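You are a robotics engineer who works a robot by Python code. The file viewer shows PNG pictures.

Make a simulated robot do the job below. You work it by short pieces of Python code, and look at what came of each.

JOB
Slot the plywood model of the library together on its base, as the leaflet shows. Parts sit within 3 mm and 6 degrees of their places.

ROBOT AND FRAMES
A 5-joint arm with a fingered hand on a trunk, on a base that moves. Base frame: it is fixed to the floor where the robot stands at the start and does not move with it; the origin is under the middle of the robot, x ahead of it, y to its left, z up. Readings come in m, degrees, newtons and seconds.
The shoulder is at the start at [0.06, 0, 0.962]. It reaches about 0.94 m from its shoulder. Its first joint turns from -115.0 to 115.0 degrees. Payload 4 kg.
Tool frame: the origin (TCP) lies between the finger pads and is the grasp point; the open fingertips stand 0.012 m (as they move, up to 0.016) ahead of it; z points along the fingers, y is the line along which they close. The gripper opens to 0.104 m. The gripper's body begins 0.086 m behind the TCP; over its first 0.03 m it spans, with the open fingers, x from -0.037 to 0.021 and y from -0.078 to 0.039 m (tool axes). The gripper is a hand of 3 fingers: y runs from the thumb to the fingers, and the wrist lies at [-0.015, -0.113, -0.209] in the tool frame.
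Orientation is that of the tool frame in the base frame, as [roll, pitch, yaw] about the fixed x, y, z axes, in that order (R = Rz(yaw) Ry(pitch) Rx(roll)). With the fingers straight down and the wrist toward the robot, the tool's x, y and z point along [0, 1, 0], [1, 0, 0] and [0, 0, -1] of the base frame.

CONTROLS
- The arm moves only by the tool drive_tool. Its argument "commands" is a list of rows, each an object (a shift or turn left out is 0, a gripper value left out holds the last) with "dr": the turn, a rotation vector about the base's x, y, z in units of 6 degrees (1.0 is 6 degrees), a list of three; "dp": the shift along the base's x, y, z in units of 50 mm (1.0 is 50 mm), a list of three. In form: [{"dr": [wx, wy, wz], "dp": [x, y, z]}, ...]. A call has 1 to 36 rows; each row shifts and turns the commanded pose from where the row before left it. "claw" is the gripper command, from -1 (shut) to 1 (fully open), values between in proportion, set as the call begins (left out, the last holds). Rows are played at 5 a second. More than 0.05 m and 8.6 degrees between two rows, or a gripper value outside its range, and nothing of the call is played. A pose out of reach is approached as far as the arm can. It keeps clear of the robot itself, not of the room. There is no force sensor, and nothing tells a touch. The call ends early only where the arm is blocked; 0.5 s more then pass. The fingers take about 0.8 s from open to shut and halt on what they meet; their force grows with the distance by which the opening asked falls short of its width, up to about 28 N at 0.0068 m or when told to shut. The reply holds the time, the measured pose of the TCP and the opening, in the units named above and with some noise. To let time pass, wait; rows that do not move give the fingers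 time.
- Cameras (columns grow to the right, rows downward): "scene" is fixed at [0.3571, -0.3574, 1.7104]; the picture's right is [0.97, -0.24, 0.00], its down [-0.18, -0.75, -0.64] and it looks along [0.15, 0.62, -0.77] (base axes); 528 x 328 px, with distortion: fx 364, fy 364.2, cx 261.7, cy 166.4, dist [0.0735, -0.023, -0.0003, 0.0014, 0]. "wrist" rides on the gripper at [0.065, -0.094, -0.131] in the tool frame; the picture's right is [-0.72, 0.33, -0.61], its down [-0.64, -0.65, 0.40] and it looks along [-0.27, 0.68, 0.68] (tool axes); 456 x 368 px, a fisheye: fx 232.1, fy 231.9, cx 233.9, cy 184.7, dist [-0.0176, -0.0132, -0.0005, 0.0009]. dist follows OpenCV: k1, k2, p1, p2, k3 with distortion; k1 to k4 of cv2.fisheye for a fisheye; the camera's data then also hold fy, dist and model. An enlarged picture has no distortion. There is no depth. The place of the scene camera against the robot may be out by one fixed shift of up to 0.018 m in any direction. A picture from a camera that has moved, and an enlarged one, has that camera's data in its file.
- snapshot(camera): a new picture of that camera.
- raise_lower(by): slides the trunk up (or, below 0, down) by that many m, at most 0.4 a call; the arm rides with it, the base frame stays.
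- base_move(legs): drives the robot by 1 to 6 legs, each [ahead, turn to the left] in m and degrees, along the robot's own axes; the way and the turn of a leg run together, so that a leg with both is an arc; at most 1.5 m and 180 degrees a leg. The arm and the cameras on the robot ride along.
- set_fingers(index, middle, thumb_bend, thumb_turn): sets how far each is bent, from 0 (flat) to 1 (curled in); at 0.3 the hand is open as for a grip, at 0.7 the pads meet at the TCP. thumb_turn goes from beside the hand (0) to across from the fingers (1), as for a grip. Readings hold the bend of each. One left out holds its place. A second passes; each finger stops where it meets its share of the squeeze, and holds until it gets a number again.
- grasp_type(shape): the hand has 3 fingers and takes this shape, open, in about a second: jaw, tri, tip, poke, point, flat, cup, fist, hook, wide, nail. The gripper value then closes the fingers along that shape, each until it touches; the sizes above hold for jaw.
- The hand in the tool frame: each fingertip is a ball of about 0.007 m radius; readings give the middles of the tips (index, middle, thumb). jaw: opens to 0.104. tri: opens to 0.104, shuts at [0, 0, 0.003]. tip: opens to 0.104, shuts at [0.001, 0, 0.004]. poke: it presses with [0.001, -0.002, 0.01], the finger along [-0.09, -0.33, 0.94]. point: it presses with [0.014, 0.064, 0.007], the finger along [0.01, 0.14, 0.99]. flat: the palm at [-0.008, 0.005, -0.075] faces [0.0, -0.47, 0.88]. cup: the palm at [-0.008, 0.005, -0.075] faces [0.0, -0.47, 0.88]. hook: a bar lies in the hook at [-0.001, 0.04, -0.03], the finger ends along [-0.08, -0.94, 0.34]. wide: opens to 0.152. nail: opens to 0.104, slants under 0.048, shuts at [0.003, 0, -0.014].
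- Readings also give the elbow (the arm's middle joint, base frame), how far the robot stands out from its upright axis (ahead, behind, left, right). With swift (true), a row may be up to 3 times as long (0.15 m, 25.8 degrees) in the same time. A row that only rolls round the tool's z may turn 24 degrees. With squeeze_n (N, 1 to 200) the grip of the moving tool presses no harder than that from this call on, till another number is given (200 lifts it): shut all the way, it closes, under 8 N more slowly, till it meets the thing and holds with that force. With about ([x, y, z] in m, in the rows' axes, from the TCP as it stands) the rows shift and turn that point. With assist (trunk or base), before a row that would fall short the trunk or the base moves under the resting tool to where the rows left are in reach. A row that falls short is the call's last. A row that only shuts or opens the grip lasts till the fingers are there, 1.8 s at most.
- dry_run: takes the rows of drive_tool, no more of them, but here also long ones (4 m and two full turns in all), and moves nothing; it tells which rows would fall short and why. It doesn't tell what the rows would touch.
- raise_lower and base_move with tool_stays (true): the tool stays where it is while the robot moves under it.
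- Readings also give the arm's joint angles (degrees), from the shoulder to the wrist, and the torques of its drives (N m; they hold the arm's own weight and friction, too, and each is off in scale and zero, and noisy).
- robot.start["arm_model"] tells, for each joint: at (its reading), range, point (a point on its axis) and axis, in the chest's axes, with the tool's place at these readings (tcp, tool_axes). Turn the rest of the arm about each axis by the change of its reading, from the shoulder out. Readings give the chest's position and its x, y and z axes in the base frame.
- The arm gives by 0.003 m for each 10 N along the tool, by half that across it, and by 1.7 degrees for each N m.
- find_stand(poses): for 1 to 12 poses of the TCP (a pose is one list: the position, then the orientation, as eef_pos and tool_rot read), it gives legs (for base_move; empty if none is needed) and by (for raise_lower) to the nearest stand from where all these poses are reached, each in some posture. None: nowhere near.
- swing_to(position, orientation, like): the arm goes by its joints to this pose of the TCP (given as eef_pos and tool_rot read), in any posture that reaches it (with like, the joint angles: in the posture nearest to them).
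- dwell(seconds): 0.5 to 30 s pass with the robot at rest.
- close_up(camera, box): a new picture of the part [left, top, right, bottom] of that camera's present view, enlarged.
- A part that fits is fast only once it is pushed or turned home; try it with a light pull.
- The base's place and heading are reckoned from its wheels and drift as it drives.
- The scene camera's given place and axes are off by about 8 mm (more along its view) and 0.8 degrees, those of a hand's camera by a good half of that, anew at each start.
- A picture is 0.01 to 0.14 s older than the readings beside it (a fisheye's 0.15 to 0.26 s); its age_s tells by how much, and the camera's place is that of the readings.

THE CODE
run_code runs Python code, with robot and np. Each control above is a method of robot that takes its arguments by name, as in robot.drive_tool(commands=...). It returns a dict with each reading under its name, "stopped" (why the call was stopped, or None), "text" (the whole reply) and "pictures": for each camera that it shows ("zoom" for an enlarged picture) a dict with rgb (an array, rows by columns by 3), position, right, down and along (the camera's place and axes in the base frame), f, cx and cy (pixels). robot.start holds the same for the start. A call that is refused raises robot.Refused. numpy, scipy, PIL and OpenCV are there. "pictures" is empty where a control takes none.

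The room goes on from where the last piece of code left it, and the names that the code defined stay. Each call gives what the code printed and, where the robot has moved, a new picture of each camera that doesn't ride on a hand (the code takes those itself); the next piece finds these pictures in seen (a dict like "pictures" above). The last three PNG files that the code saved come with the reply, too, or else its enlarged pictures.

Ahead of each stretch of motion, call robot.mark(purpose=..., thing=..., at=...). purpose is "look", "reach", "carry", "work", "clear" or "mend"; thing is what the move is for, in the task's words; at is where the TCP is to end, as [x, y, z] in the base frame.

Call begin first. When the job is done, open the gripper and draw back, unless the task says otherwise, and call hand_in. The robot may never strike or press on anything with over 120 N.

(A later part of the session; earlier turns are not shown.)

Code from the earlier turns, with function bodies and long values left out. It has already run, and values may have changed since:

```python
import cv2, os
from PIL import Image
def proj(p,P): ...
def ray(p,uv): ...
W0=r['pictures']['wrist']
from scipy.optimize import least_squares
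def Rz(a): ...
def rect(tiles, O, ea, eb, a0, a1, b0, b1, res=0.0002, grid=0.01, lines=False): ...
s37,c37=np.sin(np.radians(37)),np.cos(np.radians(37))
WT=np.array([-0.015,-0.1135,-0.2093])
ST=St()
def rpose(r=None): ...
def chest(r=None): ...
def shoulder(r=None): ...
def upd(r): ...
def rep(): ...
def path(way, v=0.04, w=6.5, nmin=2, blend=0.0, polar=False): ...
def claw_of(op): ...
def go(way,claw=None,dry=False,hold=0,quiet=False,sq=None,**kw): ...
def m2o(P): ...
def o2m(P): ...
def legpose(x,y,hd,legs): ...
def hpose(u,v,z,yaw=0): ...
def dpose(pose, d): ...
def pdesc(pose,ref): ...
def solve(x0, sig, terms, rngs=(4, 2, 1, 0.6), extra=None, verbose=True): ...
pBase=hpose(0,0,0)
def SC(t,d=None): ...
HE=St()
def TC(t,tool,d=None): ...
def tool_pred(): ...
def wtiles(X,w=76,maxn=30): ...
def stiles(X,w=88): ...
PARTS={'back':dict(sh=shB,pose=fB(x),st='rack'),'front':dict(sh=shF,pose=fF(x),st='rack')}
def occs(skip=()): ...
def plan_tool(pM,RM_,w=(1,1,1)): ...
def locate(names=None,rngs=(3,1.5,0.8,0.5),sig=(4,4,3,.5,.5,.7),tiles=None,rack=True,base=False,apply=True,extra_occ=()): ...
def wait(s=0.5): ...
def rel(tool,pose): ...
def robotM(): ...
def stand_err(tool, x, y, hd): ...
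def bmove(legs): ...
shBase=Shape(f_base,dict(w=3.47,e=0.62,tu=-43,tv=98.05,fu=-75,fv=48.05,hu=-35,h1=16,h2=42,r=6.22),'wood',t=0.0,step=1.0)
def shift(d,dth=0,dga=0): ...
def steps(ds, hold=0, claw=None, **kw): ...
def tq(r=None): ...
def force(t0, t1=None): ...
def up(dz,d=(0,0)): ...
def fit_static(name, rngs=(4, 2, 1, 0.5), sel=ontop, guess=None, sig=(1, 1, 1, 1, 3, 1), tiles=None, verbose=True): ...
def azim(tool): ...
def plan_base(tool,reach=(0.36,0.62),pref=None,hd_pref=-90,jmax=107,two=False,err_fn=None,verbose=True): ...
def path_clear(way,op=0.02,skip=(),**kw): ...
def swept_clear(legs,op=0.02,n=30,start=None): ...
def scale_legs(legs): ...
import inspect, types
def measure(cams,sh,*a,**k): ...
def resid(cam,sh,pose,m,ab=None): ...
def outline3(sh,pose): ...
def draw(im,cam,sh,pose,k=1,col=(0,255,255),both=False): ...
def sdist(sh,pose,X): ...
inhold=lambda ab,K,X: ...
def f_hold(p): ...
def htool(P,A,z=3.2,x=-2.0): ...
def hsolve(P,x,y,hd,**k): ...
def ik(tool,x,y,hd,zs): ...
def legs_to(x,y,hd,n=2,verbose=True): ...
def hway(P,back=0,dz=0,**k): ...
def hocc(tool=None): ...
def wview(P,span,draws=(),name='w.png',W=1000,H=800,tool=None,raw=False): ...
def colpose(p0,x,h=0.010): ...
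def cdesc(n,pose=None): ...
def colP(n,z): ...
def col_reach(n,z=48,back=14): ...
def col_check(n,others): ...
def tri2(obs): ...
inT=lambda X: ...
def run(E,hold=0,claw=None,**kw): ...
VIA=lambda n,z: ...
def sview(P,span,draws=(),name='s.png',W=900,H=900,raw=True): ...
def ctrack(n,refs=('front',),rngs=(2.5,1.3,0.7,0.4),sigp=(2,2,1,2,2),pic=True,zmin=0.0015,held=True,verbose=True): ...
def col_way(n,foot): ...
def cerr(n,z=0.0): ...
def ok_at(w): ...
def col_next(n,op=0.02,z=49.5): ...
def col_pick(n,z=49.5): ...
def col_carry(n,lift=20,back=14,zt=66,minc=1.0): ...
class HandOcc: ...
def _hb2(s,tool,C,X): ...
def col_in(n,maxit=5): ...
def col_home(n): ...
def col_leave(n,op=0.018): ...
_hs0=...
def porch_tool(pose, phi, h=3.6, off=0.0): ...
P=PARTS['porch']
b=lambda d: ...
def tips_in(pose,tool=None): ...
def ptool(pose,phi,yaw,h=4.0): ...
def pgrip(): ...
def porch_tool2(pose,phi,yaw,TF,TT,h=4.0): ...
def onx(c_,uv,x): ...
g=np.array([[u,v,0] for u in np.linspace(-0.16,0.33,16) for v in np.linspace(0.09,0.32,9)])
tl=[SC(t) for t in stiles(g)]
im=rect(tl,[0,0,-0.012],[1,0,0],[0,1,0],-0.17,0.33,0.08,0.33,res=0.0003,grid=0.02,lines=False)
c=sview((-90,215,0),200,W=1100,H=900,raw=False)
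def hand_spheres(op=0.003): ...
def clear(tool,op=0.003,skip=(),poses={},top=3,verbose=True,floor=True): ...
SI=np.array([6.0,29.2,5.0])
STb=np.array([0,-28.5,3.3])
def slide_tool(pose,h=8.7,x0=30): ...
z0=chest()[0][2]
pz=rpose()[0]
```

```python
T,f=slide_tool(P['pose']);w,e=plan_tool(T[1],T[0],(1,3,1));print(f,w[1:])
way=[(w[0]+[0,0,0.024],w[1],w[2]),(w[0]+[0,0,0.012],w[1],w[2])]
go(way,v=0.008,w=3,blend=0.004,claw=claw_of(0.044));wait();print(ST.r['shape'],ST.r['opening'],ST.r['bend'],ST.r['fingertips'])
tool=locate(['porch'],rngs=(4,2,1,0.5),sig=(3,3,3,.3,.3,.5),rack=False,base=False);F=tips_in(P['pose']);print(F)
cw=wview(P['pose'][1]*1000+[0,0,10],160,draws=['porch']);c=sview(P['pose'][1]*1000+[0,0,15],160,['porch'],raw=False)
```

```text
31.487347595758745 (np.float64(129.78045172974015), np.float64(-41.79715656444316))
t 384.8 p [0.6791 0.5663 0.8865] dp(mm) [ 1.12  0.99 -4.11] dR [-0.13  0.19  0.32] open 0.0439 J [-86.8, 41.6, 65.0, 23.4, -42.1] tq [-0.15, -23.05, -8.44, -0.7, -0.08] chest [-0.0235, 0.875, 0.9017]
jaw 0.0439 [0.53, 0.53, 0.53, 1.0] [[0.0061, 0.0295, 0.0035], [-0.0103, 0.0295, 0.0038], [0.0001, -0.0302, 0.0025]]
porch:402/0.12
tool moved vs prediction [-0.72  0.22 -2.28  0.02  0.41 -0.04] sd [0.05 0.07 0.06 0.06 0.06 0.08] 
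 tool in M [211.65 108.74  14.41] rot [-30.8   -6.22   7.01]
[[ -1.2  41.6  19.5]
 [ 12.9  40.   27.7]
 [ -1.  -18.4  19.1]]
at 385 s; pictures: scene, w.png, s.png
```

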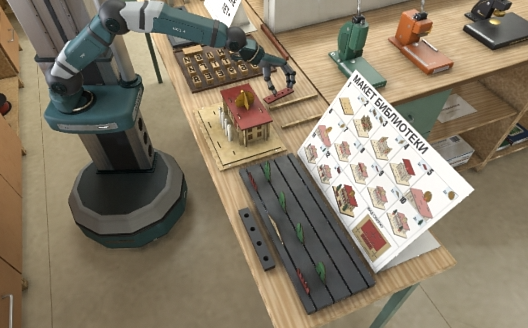

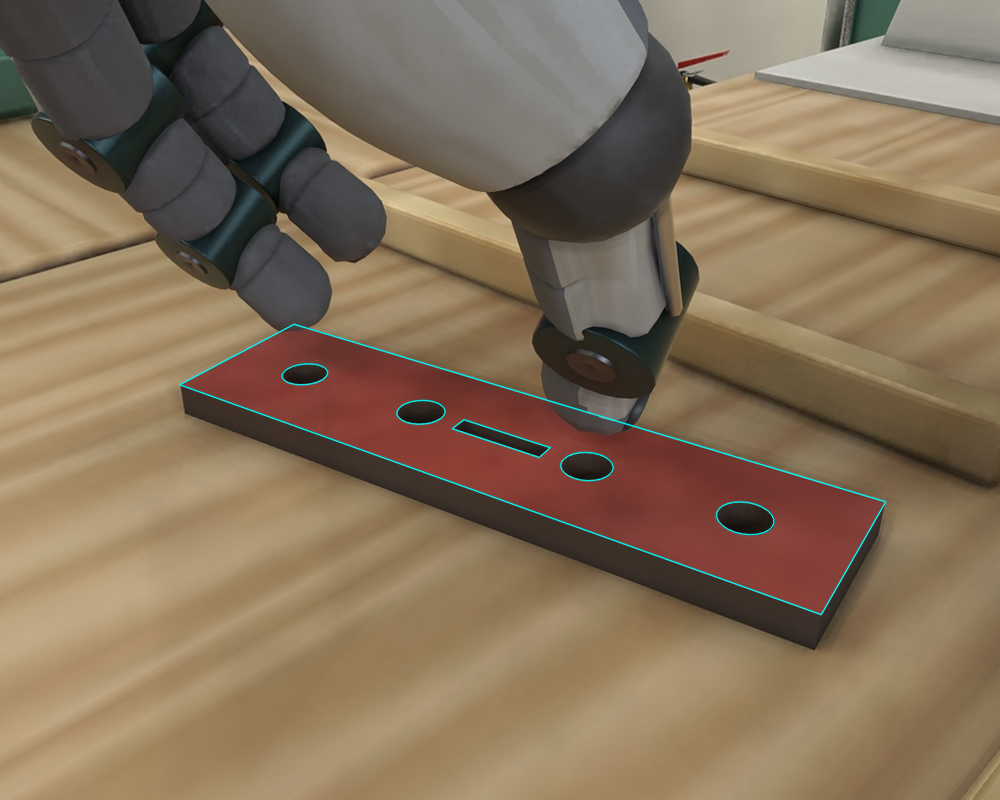

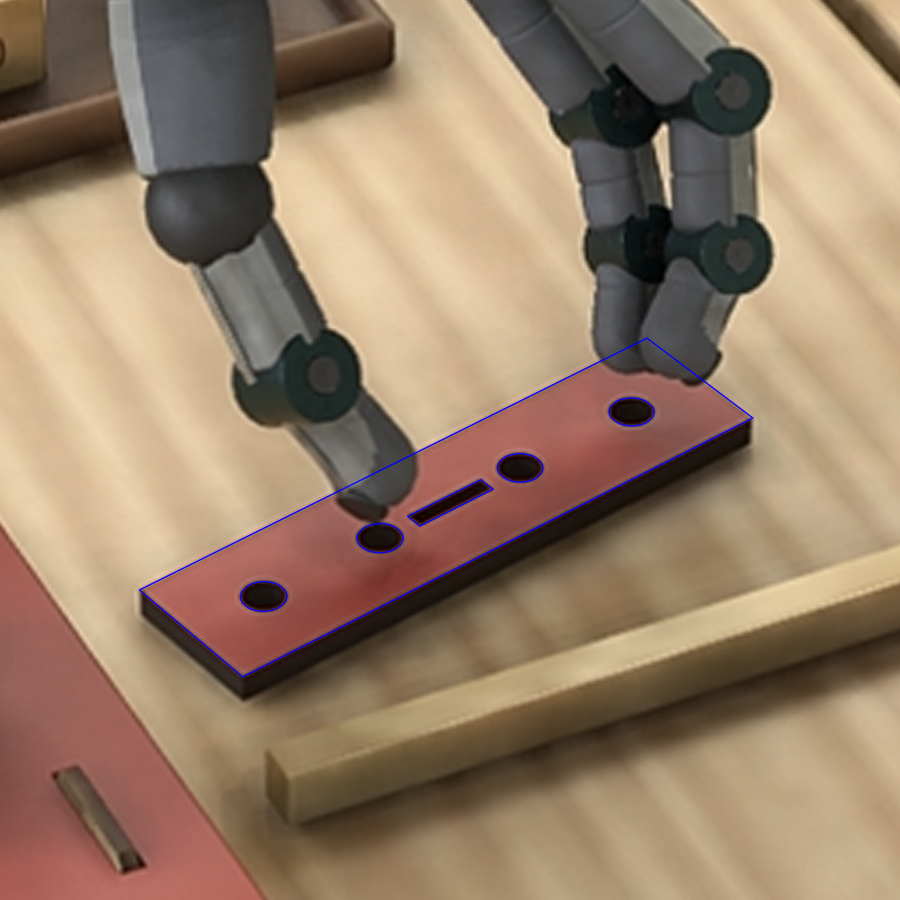

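```python
t0=tq();d=P['pose'][0]@np.array([1.1,1.4,0]);steps([d+[0,0,-4],d+[0,0,-8],d+[0,0,-10.2],d+[0,0,-11.2]]);wait();print(force(t0),ST.r['fingertips'])
cmdT=tool_pred()
fit_static('porch',rngs=(2,1,0.5),sel=None,sig=(2,2,0.05,0.05,0.05,2))
tool=locate(['porch'],rngs=(2,1,0.5),sig=(2,2,2,.3,.3,.5),rack=False,base=False,apply=False);F=tips_in(P['pose'],tool);print(F)
cw=wview(P['pose'][1]*1000+[0,0,5],140,draws=['porch'],tool=tool);c=sview(P['pose'][1]*1000+[0,0,10],140,['porch'],raw=False)
```

```text
[0.9 0.2 3.3] [[0.0061, 0.0295, 0.0035], [-0.0103, 0.0295, 0.0038], [-0.0003, -0.0287, 0.0035]]
porch:325/0.08
porch moved [-0.03 -1.46 -0.    0.   -0.    0.56] sd [0.1  0.09 0.05 0.05 0.05 0.12]
porch:342/0.09
tool moved vs prediction [-0.8  -0.42  1.88 -0.08  0.08 -0.02] sd [0.05 0.09 0.06 0.06 0.07 0.1 ] 
 tool in M [212.46 107.56   5.09] rot [-30.87  -6.14   7.01]
[[ -0.9  42.5  10.1]
 [ 13.2  40.7  18.3]
 [ -0.3 -16.1   9.3]]
at 387 s; pictures: scene, w.png, s.png
```

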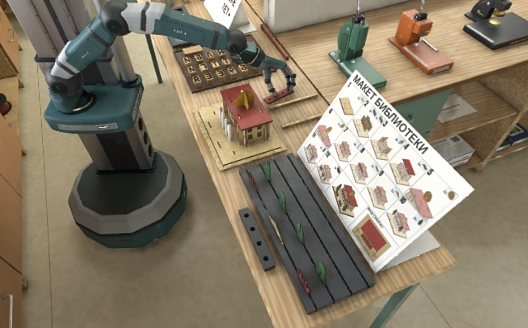

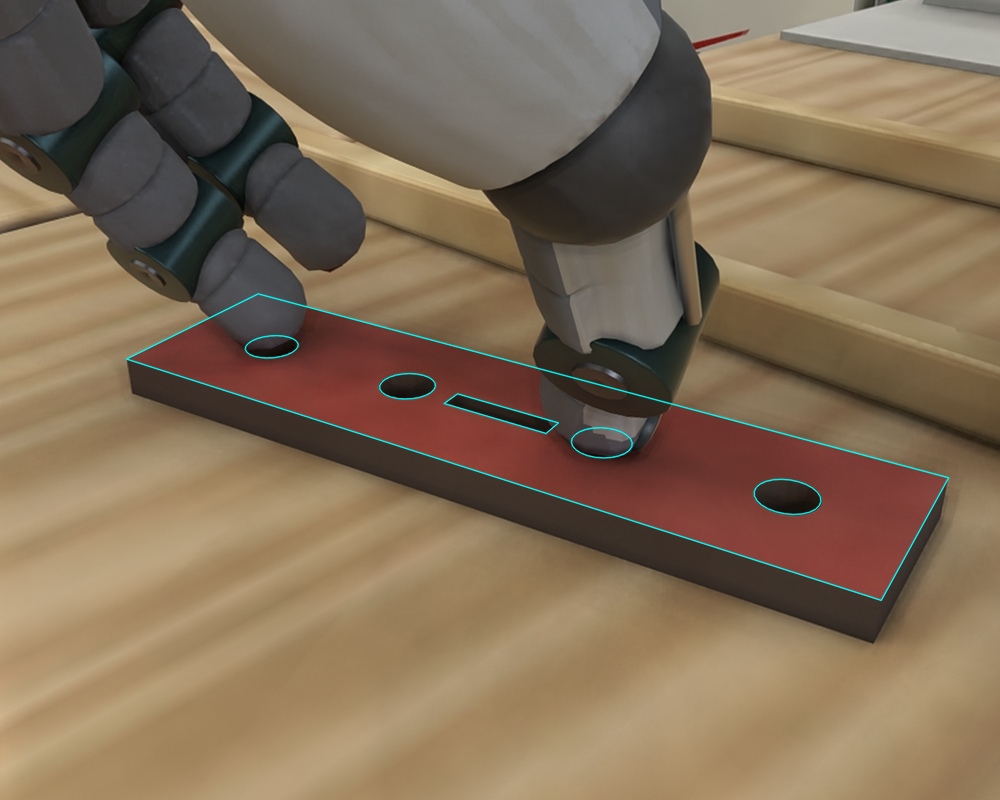

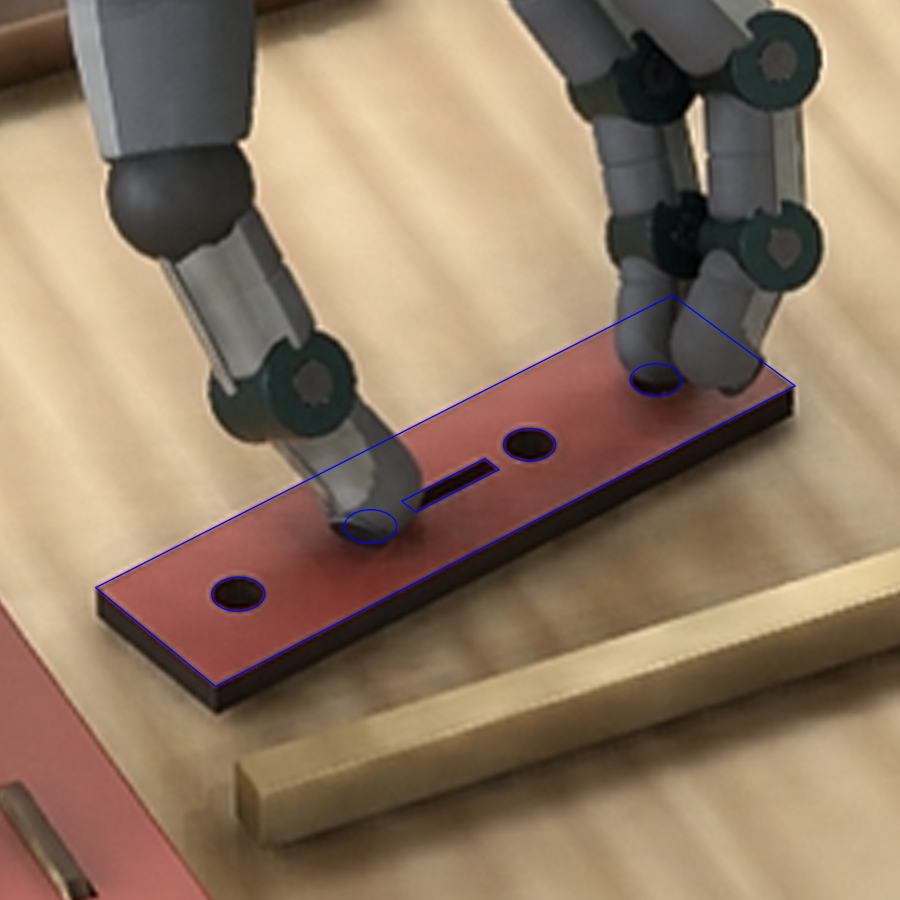

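```python
SI=np.array([6.1,29.5,3.0]);STb=np.array([-0.3,-28.7,4.3]);HS=6.9
robot.mark(purpose='work',thing='porch plate',at=[float(a) for a in m2o(slide_tool(hpose(-117,191,-9.06,-77))[0][1])])
def sw(u,v,a,h=None):
    T,f=slide_tool(hpose(u,v,-9.06,a-90),HS if h is None else h);return plan_tool(T[1],T[0],(1,3,1))[0]
def slide_check(u,v,a):
    wait();P['pose']=hpose(u,v,-9.06,a-90);cmd=tool_pred();T,_=slide_tool(P['pose'],8.7);g=rel(T,P['pose'])
    regs=wtiles(outline3(P['sh'],P['pose']));pp=lambda x:(Rz(x[2])@P['pose'][0],P['pose'][1]+[x[0]/1000,x[1]/1000,0]);tl=lambda x:dpose(T,x[3:9]);H=HandOcc(0.044)
    stl=stiles(outline3(P['sh'],P['pose']))
    TT_=[dict(name='w',tiles=regs,cam=lambda x,t:TC(t,tl(x)),sh=P['sh'],pose=pp,occ=lambda x:[(H,tl(x))]),dict(name='s',tiles=stl,cam=lambda x,t:SC(t),sh=P['sh'],pose=pp,occ=lambda x:occs(['porch'])+[(H,tl(x))])]
    x,sd=solve(np.zeros(9),[4,4,3,4,4,2,.3,.3,.5],TT_,rngs=(5,3,1.5,0.7));P['pose']=pp(x);tool=tl(x)
    print('plate off plan',x[:3].round(2),'tool - command',((tool[1]-cmd[1])*1000).round(2),'tips',tips_in(P['pose'],tool)[[0,2]].tolist())
    cw=wview(P['pose'][1]*1000+[0,0,5],150,draws=['porch'],tool=tool,name=None,W=900,H=700);c=sview(P['pose'][1]*1000+[0,0,10],170,['porch'],raw=False,name=None,W=900,H=700)
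    im=cw['rgb'].copy();draw(im,cw,P['sh'],P['pose']);Image.fromarray(np.hstack([im,c['rgb']])).save('t.png');return tool
d0=pdesc(P['pose'],hpose(0,0,0));a0=d0[5]+90
go([sw(d0[0],d0[1],a0)],v=0.002,w=1,quiet=True);print(force(t0))
go([sw(195,150,12)],v=0.010,w=3);tool=slide_check(195,150,12)
```

```text
[0.2 0.7 5.5]
t 390.5 p [0.6708 0.6067 0.8789] dp(mm) [ 1.25 -0.73  0.37] dR [-0.22 -0.17  0.2 ] open 0.0438 J [-89.3, 41.2, 64.7, 29.7, -35.0] tq [-1.56, -17.75, -5.15, 0.66, -0.05] chest [-0.0239, 0.875, 0.9018]
w:313/0.13 s:304/0.06
plate off plan [ 0.99 -0.5  -0.61] tool - command [0.48 0.31 3.24] tips [[-0.9, 40.8, 9.3], [-1.9, -17.9, 11.0]]
at 391 s; pictures: scene, t.png
```

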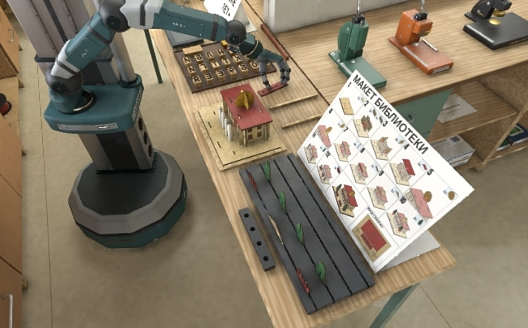

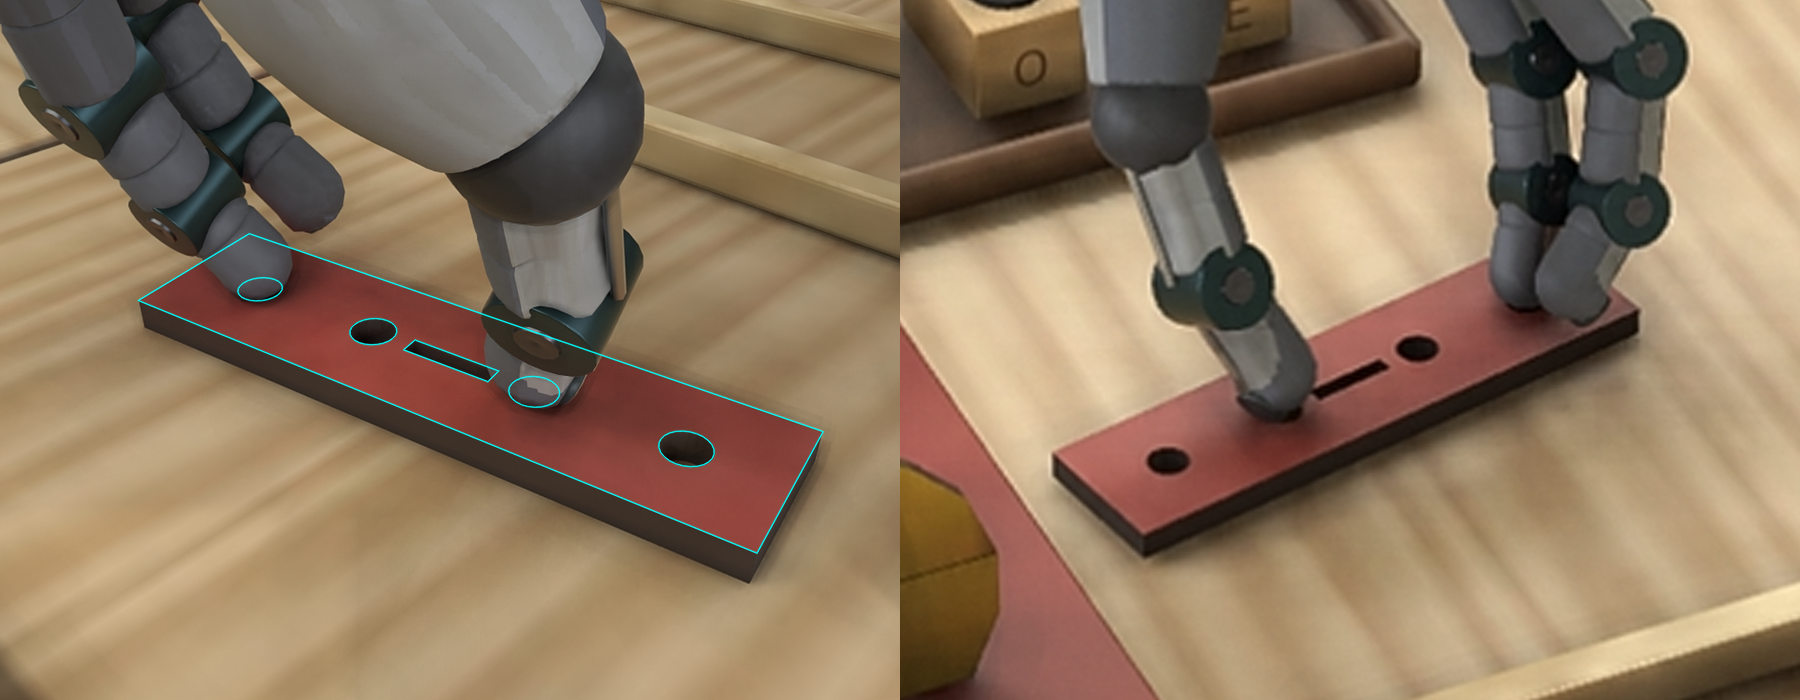

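```python
HS=7.9;STb=np.array([-0.3,-28.7,3.9])
way=[sw(186,184,11),sw(130,191,10),sw(70,191,9.5),sw(10,191,10)]
if path_clear(way,0.044,skip=['porch'],blend=0.02)<1:raise RuntimeError('too close')
go(way,v=0.016,w=3,blend=0.02);tool=slide_check(10,191,10)
```

```text
arm path hand clearance (2.2, [206.0, 156.0, 2.0]) part None largest u 206
t 394.4 p [0.4826 0.6296 0.8786] dp(mm) [ 1.09 -0.39 -0.78] dR [0.17 0.07 0.01] open 0.0457 J [-86.3, 9.8, 112.7, 12.3, -36.3] tq [0.77, -12.08, -5.41, 0.08, -0.1] chest [-0.0236, 0.8751, 0.9017]
w:321/0.10 s:202/0.06
plate off plan [-1.4  -0.45 -2.09] tool - command [-0.    0.85  3.08] tips [[-1.9, 42.6, 10.0], [-1.0, -18.0, 12.0]]
at 395 s; pictures: scene, t.png
```

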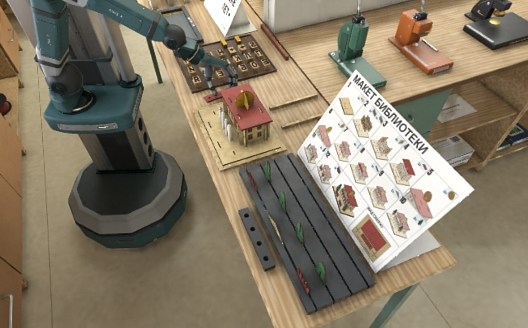

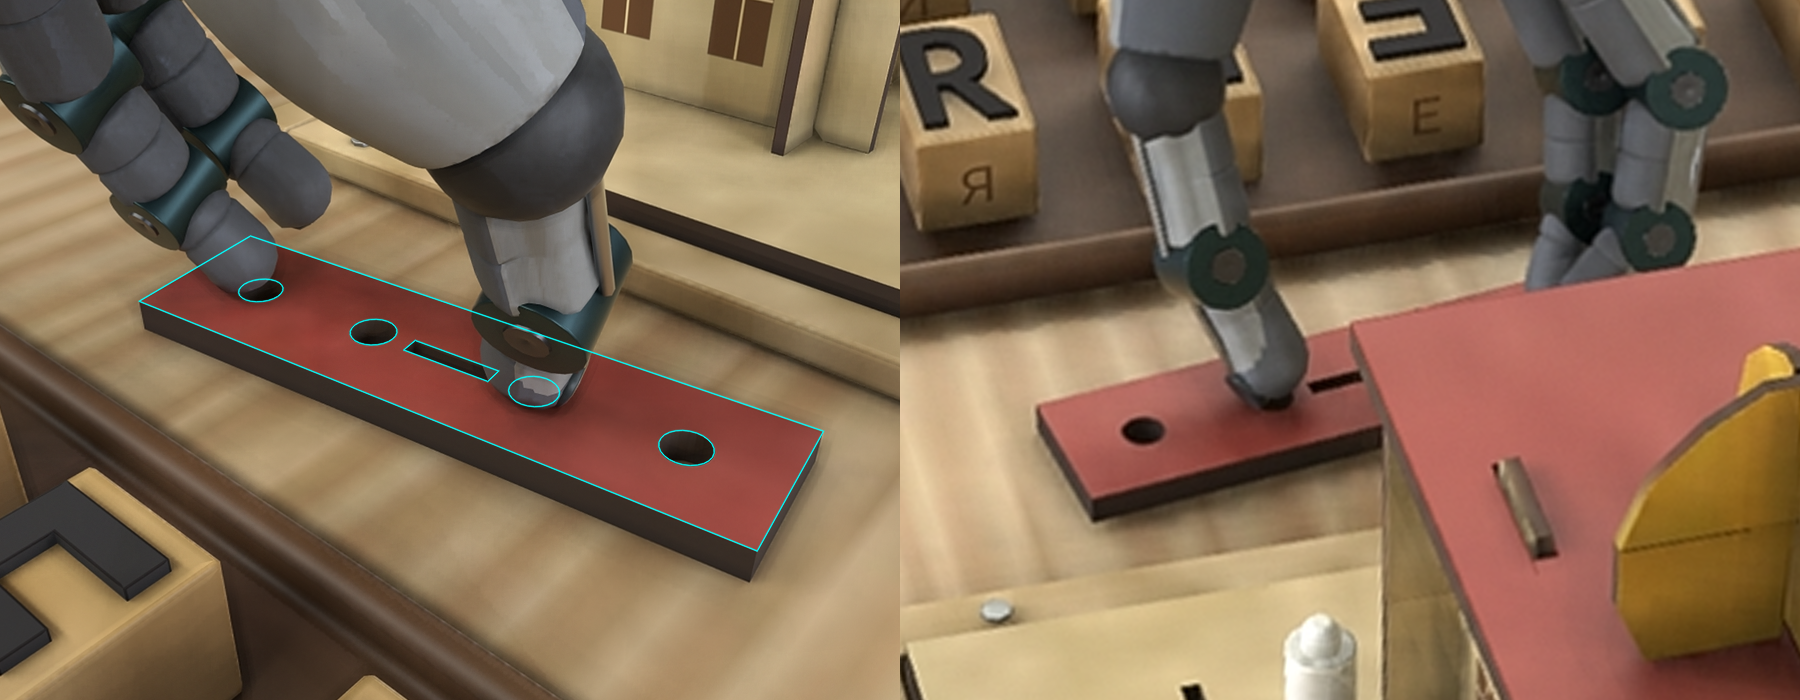

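```python
print(ST.r['fingertips'],ST.r['bend'])
HS=8.1
way=[sw(-40,190,11),sw(-85,189,13)]
if path_clear(way,0.044,skip=['porch'],blend=0.02)<1:raise RuntimeError('too close')
go(way,v=0.013,w=2.5,blend=0.02);tool=slide_check(-85,189,12);print(ST.r['fingertips'],pdesc(P['pose'],hpose(0,0,0)))
```

```text
[[0.006, 0.0283, 0.0042], [-0.0103, 0.0295, 0.0038], [-0.0008, -0.032, 0.0028]] [0.53, 0.53, 0.52, 1.0]
   arm path hand clearance (3.1, [18.0, 192.0, 3.0]) part None largest u 18
t 397.2 p [0.3883 0.6212 0.8775] dp(mm) [ 1.53  1.   -2.2 ] dR [0.11 0.15 0.12] open 0.0433 J [-82.3, -5.0, 133.4, 0.3, -47.1] tq [0.7, -6.65, -4.85, 0.37, -0.02] chest [-0.0237, 0.8751, 0.9017]
w:318/0.11 s:337/0.07
plate off plan [-0.38 -3.34 -0.47] tool - command [0.18 0.29 2.3 ] tips [[-4.2, 41.8, 10.6], [-4.9, -17.0, 10.3]]
[[0.0057, 0.0278, 0.003], [-0.0103, 0.0295, 0.0038], [0.0009, -0.0308, 0.003]] [-85.38 185.66  -9.06   0.     0.   -78.47]
at 398 s; pictures: scene, t.png
```

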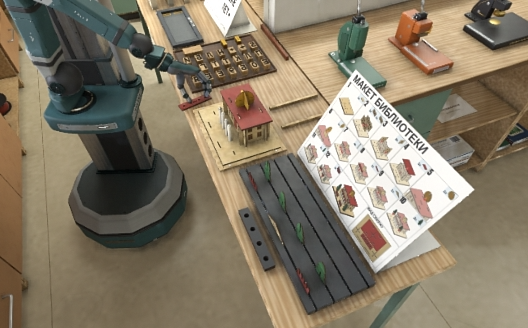

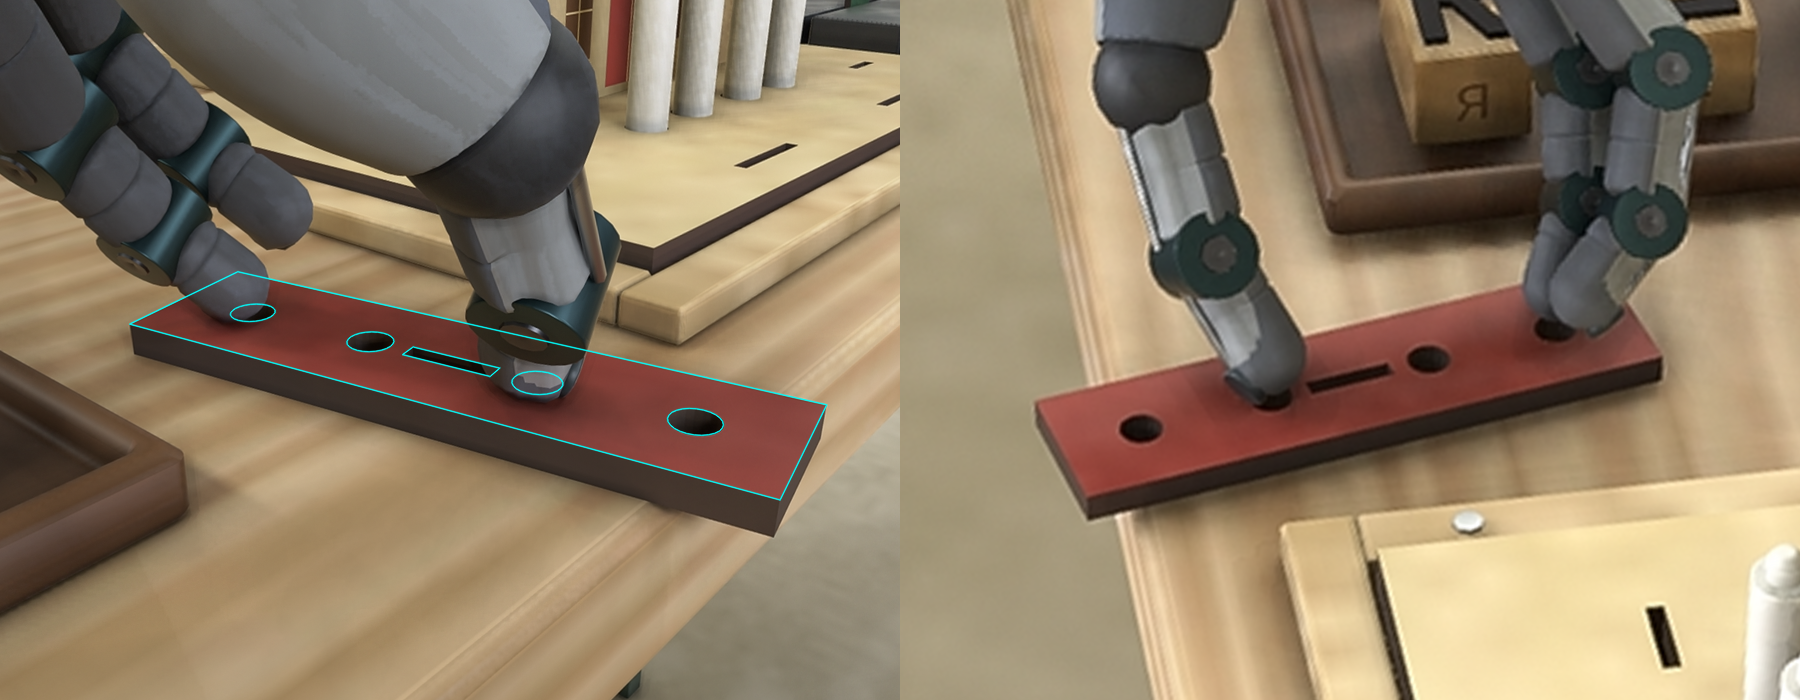

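```python
go([sw(-114.5,189,13.5)],v=0.009,w=2);tool=slide_check(-115,185.5,12);print(pdesc(P['pose'],hpose(0,0,0)))
wp=robot.snapshot(camera='wrist')['pictures']['wrist'];Image.fromarray(wp['rgb']).resize((912,736),Image.LANCZOS).save('w.png')
```

```text
t 399.3 p [0.3589 0.6195 0.8791] dp(mm) [ 1.62  1.78 -0.61] dR [0.19 0.1  0.13] open 0.0436 J [-80.9, -9.8, 139.7, -3.7, -50.2] tq [0.94, -5.87, -4.49, 0.4, -0.06] chest [-0.0237, 0.8752, 0.9017]
w:316/0.09 s:346/0.09
plate off plan [ 1.88  0.5  -0.17] tool - command [0.73 1.2  1.87] tips [[-4.5, 42.2, 8.8], [-5.8, -17.1, 10.5]]
[-113.12  186.     -9.06    0.      0.    -78.17]
at 400 s; pictures: scene, t.png, w.png
```

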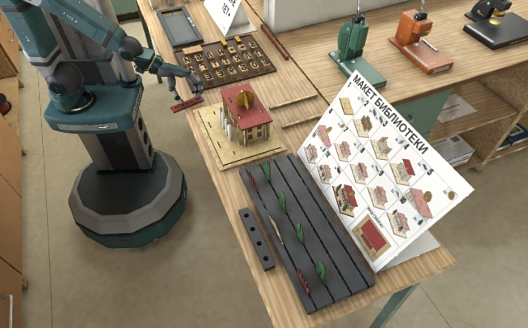

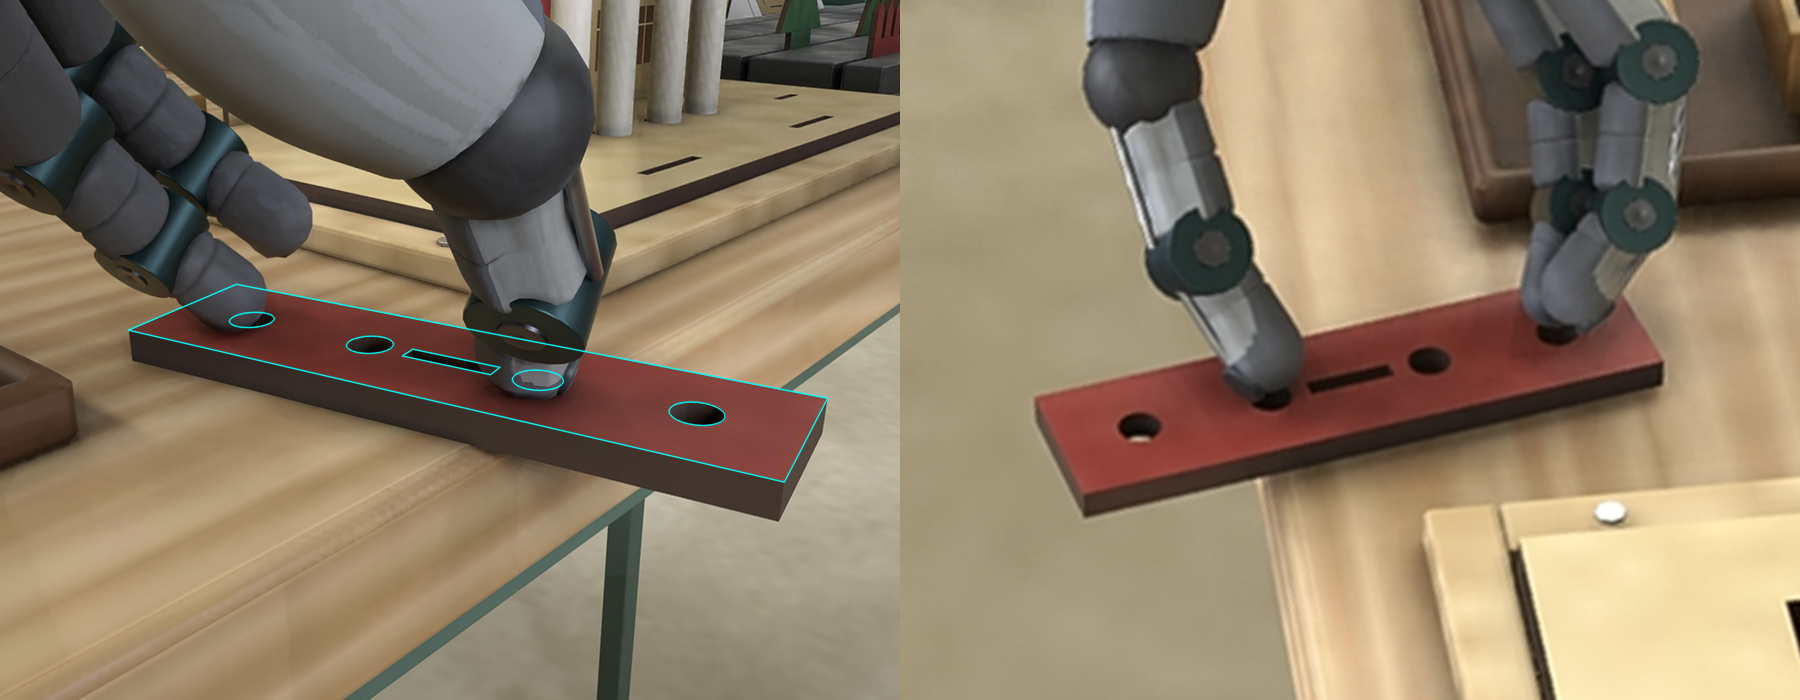

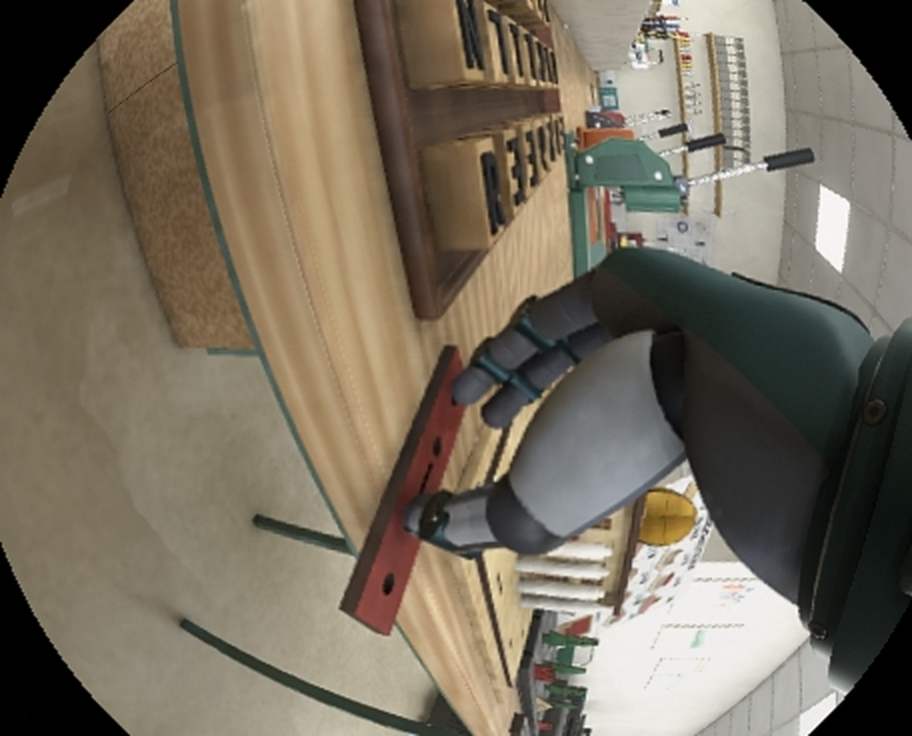

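```python
def flat_tool(pose,x=-8.3,y=-29.3,ang=22,dl=3.5):
    d=np.array([np.cos(np.radians(ang)),np.sin(np.radians(ang)),0]);upv=np.array([0,0,1.]);c,s=np.cos(np.radians(dl)),np.sin(np.radians(dl))
    z=c*d+s*upv;yv=c*upv-s*d;R=pose[0]@np.c_[np.cross(yv,z),yv,z]
    return (R,pose[1]+pose[0]@np.array([x,y,0])/1000-R@[0,0,0.0034])
Tp=flat_tool(P['pose']);Tg=flat_tool(P['goal']);print(azim(Tp),azim(Tg),Tp[1]*1000,Tg[1]*1000)
clear(Tp,0.020,skip=['porch'],top=4);clear(Tp,0.006,skip=['porch']);clear(Tg,0.004,skip=['porch'],top=5);clear(Tg,0.014,skip=['porch'],top=5)
print('cam',(Tp[1]+Tp[0]@HE.p)*1000,(Tg[1]+Tg[0]@HE.p)*1000)
legs=plan_base(Tp,reach=(0.42,0.5),pref=0.46,hd_pref=-88,jmax=99,two=True);st=legpose(*robotM(),legs)
for zs in(0.025,-0.075):print(zs,ik(Tp,*st,zs))
w=Tg[1]+Tg[0]@WT;az=np.radians(azim(Tg)[0])
for R_ in(0.36,0.40):
    s_=w[:2]-R_*np.array([np.cos(az),np.sin(az)]);print(s_,ik(Tg,s_[0]-0.06*np.cos(np.radians(-72)),s_[1]-0.06*np.sin(np.radians(-72)),-72,-0.075))
```

```text
(np.float64(-56.169178120272434), np.float64(130.5)) (np.float64(22.0), np.float64(130.5)) [-145.3918  190.9402   -9.2676] [-46.4465 -30.5713  63.9924]
  clearance [(2.2, 'table', 'thumb0'), (50.6, 'base', 'thumb0'), (66.6, 'tray', 'index0'), (162.7, 'sideL', 'index0')]
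  clearance [(2.4, 'table', 'thumb0'), (49.6, 'base', 'thumb0'), (65.8, 'tray', 'index0')]
  clearance [(-1.8, 'table', 'wrist0'), (-0.8, 'col1', 'middle0'), (1.7, 'col2', 'thumb0'), (12.8, 'base', 'thumb2'), (18.3, 'roof', 'middle0')]
  clearance [(-1.8, 'table', 'wrist0'), (1.4, 'col2', 'thumb0'), (1.7, 'col1', 'thumb0'), (11.4, 'base', 'thumb2'), (17.9, 'roof', 'middle0')]
cam [-161.4045  327.9459 -113.5972] [-183.8249  -18.1545  -40.3372]
legs [[0.014, 31.17], [-0.305, 4.281]] cost 1.66 from [  -0.457    0.485 -110.636] to [ -0.525   0.768 -75.185] err,reach,J1 [  0.      0.432 -18.855] margins leg/table/back [0.523, 0.089, 0.135]
0.025 [ -18.799   54.007  109.653 -114.16     0.461]
-0.075 [ -18.799   38.824  114.928 -104.252    0.436]
[-0.5619 -0.255 ] [ -94.      20.672  130.198 -101.37     0.36 ]
[-0.599 -0.27 ] [-94.     25.084 122.361 -97.945   0.4  ]
at 400 s; pictures: none, as the robot has not moved
```

```python
tool=tool_pred();cs_=sview((tool[1]+tool[0]@[0,-0.06,-0.11])*1000,260,name=None,W=1300,H=1100);im=cs_['rgb'].copy()
aT=np.array([0,s37,c37]);bT=np.array([0,-c37,s37]);xT=np.array([1.,0,0])
def ring(d,r,col):
    c0=WT*1000+aT*d;an=np.radians(np.arange(0,361,10));X=c0+r*(np.cos(an)[:,None]*xT+np.sin(an)[:,None]*bT);uv=proj(cs_,tool[1]+X/1000@tool[0].T);cv2.polylines(im,[np.round(uv*16).astype(np.int32)],False,col,1,cv2.LINE_AA,4)
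for d,col in((60,(255,0,0)),(80,(255,255,0)),(100,(0,255,255))):ring(d,35,col)
uv=proj(cs_,tool[1]+tool[0]@HE.p)[0];cv2.circle(im,tuple(int(a) for a in uv),6,(255,0,255),1)
Image.fromarray(im).save('s.png')
tl_=tool;cw=wview((-131,250,-40),260,name='w.png',W=1100,H=800);print(TC(W0,tool)['position']*1000)
```

```text
[-219.6761  306.4093   58.7984]
at 400 s; pictures: s.png, w.png
```

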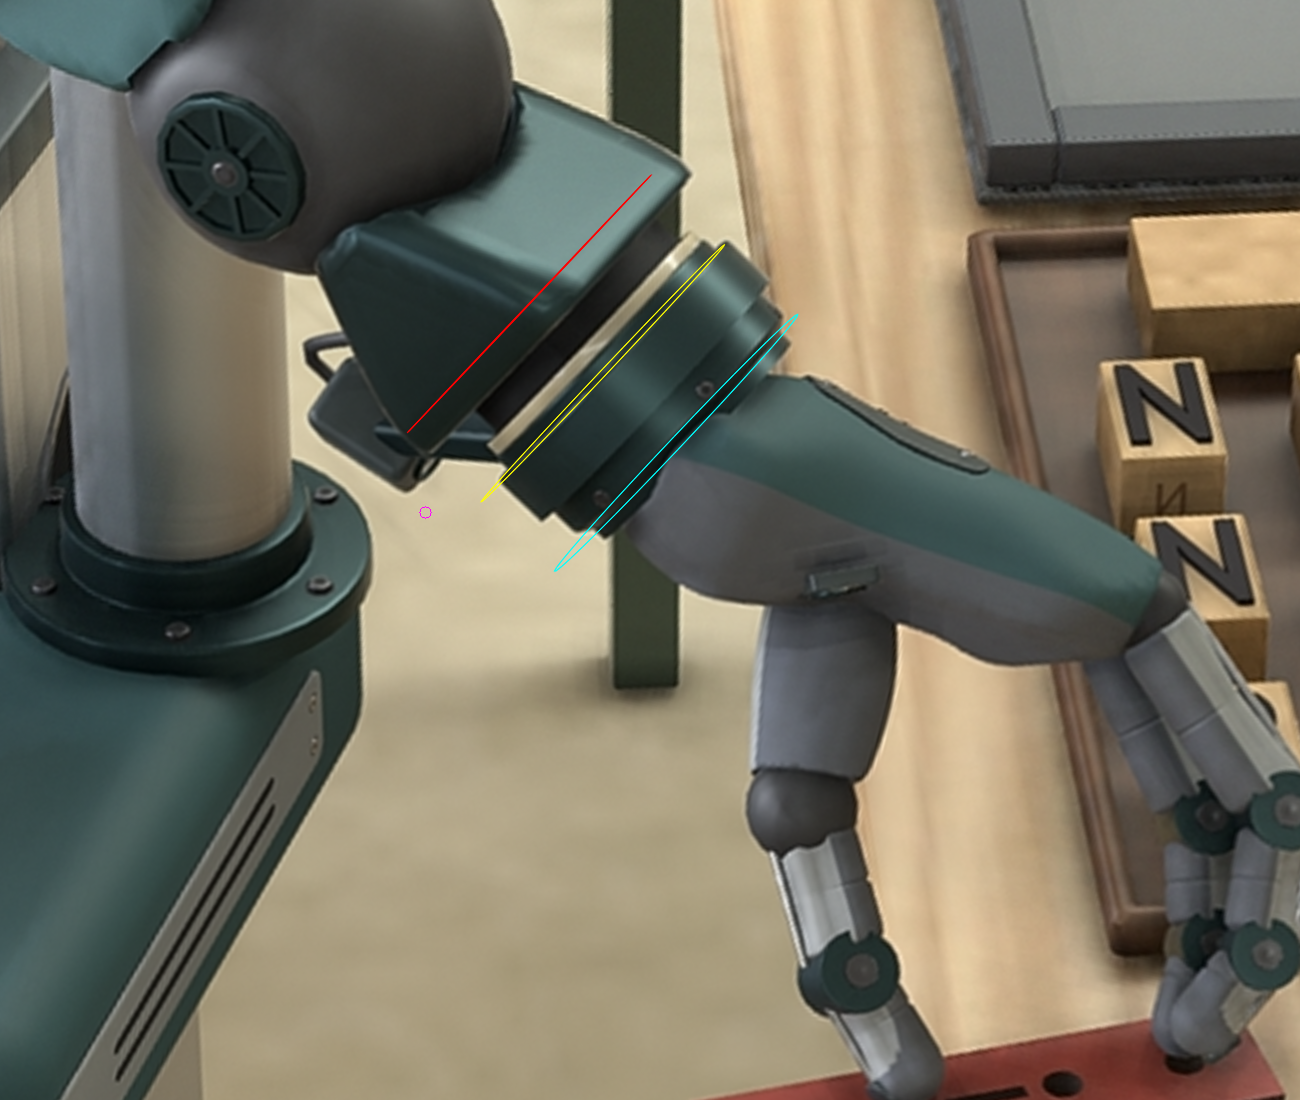

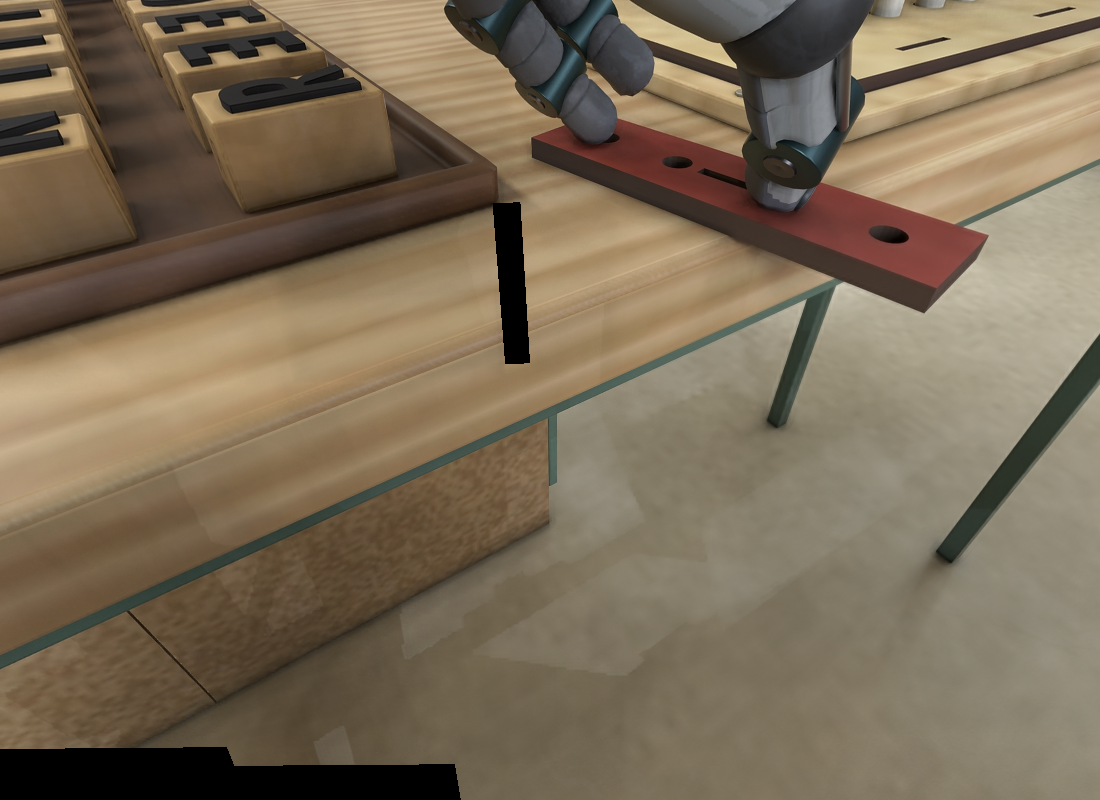

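```python
def onu(c_,uv,u): d=ray(c_,uv)[0];return (c_['position']+d*(u/1000-c_['position'][0])/d[0])*1000
print('face top',onu(cw,(600,305),-131),'face bottom',onu(cw,(600,383),-131),'apron bottom',onu(cw,(600,394),-105),onu(cw,(600,394),-111))
def hand_spheres(op=0.003):
    Sp,nm=_hs0(op);k=[not n.startswith(('wrist','cam')) for n in nm];Sp=[Sp[k]];nm=[n for n,q in zip(nm,k) if q]
    an=np.radians(np.arange(0,360,12))
    for d,r in((99,25),(95,28),(87,33),(76,33)):
        Sp.append(np.c_[WT*1000+aT*d+r*(np.cos(an)[:,None]*xT+np.sin(an)[:,None]*bT),np.full(len(an),2.5)]);nm+=['flange']*len(an)
    Sp.append([np.r_[WT*1000+aT*40,50],np.r_[WT*1000,46]]);nm+=['wristbox','wrist']
    c0=HE.p*1000-22*HE.R[:,2];c1=WT*1000+aT*85+xT*33
    Sp.append([np.r_[c0,19]]+[np.r_[c0+(c1-c0)*t,8] for t in(0.3,0.5,0.7,0.9)]);nm+=['cam']*5
    return np.vstack(Sp),nm
_clear_src=inspect.getsource(clear).replace("add('table',bx((-133,-637,-60),(400,1600,-12)))","add('table',bx((-132,-637,-43),(400,1600,-12)));add('apron',bx((-111,-620,-100),(400,1600,-12)))")
exec(_clear_src)
for ang in(10,14,18,22,26):
    Tp=flat_tool(P['pose'],ang=ang);Tg=flat_tool(P['goal'],ang=ang);print(ang,np.round(azim(Tp),1))
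    clear(Tp,0.020,skip=['porch'],top=4);clear(Tg,0.006,skip=['porch','col1','col2'],top=3)
    Tb=(Tp[0],Tp[1]-Tp[0][:,2]*0.05);clear(Tb,0.02,skip=['porch'],top=2)
```

```text
face top [-131.      236.9682  -17.9018] face bottom [-131.      235.328   -41.6261] apron bottom [-105.      214.1439  -76.0301] [-111.      218.9714  -68.9757]
10 [-68.2 130.5]
  clearance [(3.3, 'table', 'thumb0'), (17.1, 'apron', 'cam'), (50.5, 'base', 'index0'), (63.7, 'tray', 'index1')]
  clearance [(13.5, 'base', 'thumb2'), (17.1, 'table', 'palmB1'), (20.3, 'roof', 'middle0')]
  clearance [(21.8, 'table', 'thumb0'), (32.0, 'apron', 'cam')]
14 [-64.2 130.5]
  clearance [(3.2, 'table', 'thumb0'), (24.2, 'apron', 'thumb0'), (50.6, 'base', 'thumb0'), (65.1, 'tray', 'index1')]
  clearance [(13.3, 'base', 'thumb2'), (14.5, 'table', 'flange'), (19.6, 'roof', 'middle0')]
  clearance [(25.0, 'table', 'thumb0'), (43.5, 'apron', 'cam')]
18 [-60.2 130.5]
  clearance [(3.2, 'table', 'thumb0'), (24.2, 'apron', 'thumb0'), (50.6, 'base', 'thumb0'), (66.1, 'tray', 'index0')]
  clearance [(10.7, 'table', 'flange'), (12.9, 'base', 'thumb2'), (18.9, 'roof', 'middle0')]
  clearance [(28.0, 'table', 'thumb0'), (48.4, 'apron', 'index0')]
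22 [-56.2 130.5]
  clearance [(3.2, 'table', 'thumb0'), (24.2, 'apron', 'thumb0'), (50.6, 'base', 'thumb0'), (66.6, 'tray', 'index0')]
  clearance [(6.1, 'table', 'flange'), (12.5, 'base', 'thumb2'), (18.2, 'roof', 'middle0')]
  clearance [(30.9, 'table', 'thumb0'), (51.5, 'apron', 'index0')]
26 [-52.2 130.5]
  clearance [(3.1, 'table', 'thumb0'), (24.1, 'apron', 'thumb0'), (50.7, 'base', 'thumb0'), (66.9, 'tray', 'index0')]
  clearance [(1.0, 'table', 'flange'), (12.1, 'base', 'thumb2'), (17.5, 'roof', 'middle0')]
  clearance [(33.7, 'table', 'thumb0'), (54.5, 'apron', 'index0')]
at 400 s; pictures: none, as the robot has not moved
```

```python
ANG=15;Tp=flat_tool(P['pose'],ang=ANG);Tg=flat_tool(P['goal'],ang=ANG)
legs=plan_base(Tp,reach=(0.44,0.5),pref=0.47,hd_pref=-92,jmax=99,two=True);st=legpose(*robotM(),legs);print(ik(Tp,*st,-0.075))
robot.mark(purpose='clear',thing='porch plate',at=[float(a) for a in up(110)[0]])
w1=shift([20,-15,105],-6,15)
print(path_clear([up(14),w1],0.044,skip=['porch']),swept_clear(legs,0.044,start=w1));go([up(14),w1],dry=True)
p0=ST.p.copy();E1=np.array([np.r_[up(d)[0],ST.th,ST.ga] for d in(1.5,4,9)]);ST.p=E1[-1,:3];E2=path([(p0+[0,0,0.02],ST.th,ST.ga),w1],v=0.03,blend=0.01);ST.p=p0
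run(np.vstack([E1,E2]),claw=None)
fit_static('porch',rngs=(2,1,0.5),sel=None,sig=(2,2,0.05,0.05,0.05,2));print(pdesc(P['pose'],hpose(0,0,0)))
robot.mark(purpose='reach',thing='porch plate',at=[float(a) for a in m2o(Tp[1])])
bmove(scale_legs(legs));wait()
wp=robot.snapshot(camera='wrist')['pictures']['wrist'];im=cv2.resize(wp['rgb'],(1368,1104),interpolation=cv2.INTER_CUBIC);c=TC(wp,tool_pred());draw(im,c,P['sh'],P['pose'],k=3);draw(im,c,shBase,pBase,k=3);Image.fromarray(im).save('w.png')
```

```text
legs [[0.0, 18.117], [-0.35, 4.705]] cost 0.94 from [  -0.457    0.485 -110.636] to [ -0.456   0.835 -87.815] err,reach,J1 [  0.227   0.458 -24.279] margins leg/table/back [0.431, 0.088, 0.203]
[ -24.234   41.286  109.403 -101.191    0.462]
   arm path hand clearance (7.7, [-102.0, 192.0, 8.0]) part None largest u -82
   drive hand clearance (70.3, [-26.0, 262.0, 109.0]) part None largest u 9
7.7 70.3
5 rows; every row is in reach
fingertips at the last pose, as now bent (base frame): [[0.41, 0.61, 0.982], [0.408, 0.595, 0.99], [0.352, 0.602, 0.97]]
t 401.8 p [0.3812 0.6052 0.9824] dp(mm) [ 2.57  0.48 -2.31] dR [0.08 0.32 0.32] open 0.0429 J [-79.4, -15.4, 128.8, 6.9, -35.4] tq [-0.12, -7.35, -8.24, -0.94, -0.13] chest [-0.0236, 0.875, 0.9017]
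porch:345/0.06
porch moved [-3.55 -0.52 -0.    0.    0.   -0.31] sd [0.12 0.08 0.05 0.05 0.05 0.11]
[-116.67  185.49   -9.06    0.      0.    -78.48]
base planned [ -0.4557   0.8294 -87.8203] reckoned [ -0.4519   0.8263 -88.5062]
t 405.4 p [0.4268 1.119  0.9811] dp(mm) [ 4.07  2.3  -3.61] dR [-0.12  0.22  0.23] open 0.0429 J [-79.4, -15.4, 128.8, 6.9, -35.5] tq [-0.11, -7.22, -8.76, -0.86, -0.06] chest [-0.0517, 1.2155, 0.9039]
at 406 s; pictures: scene, w.png
```

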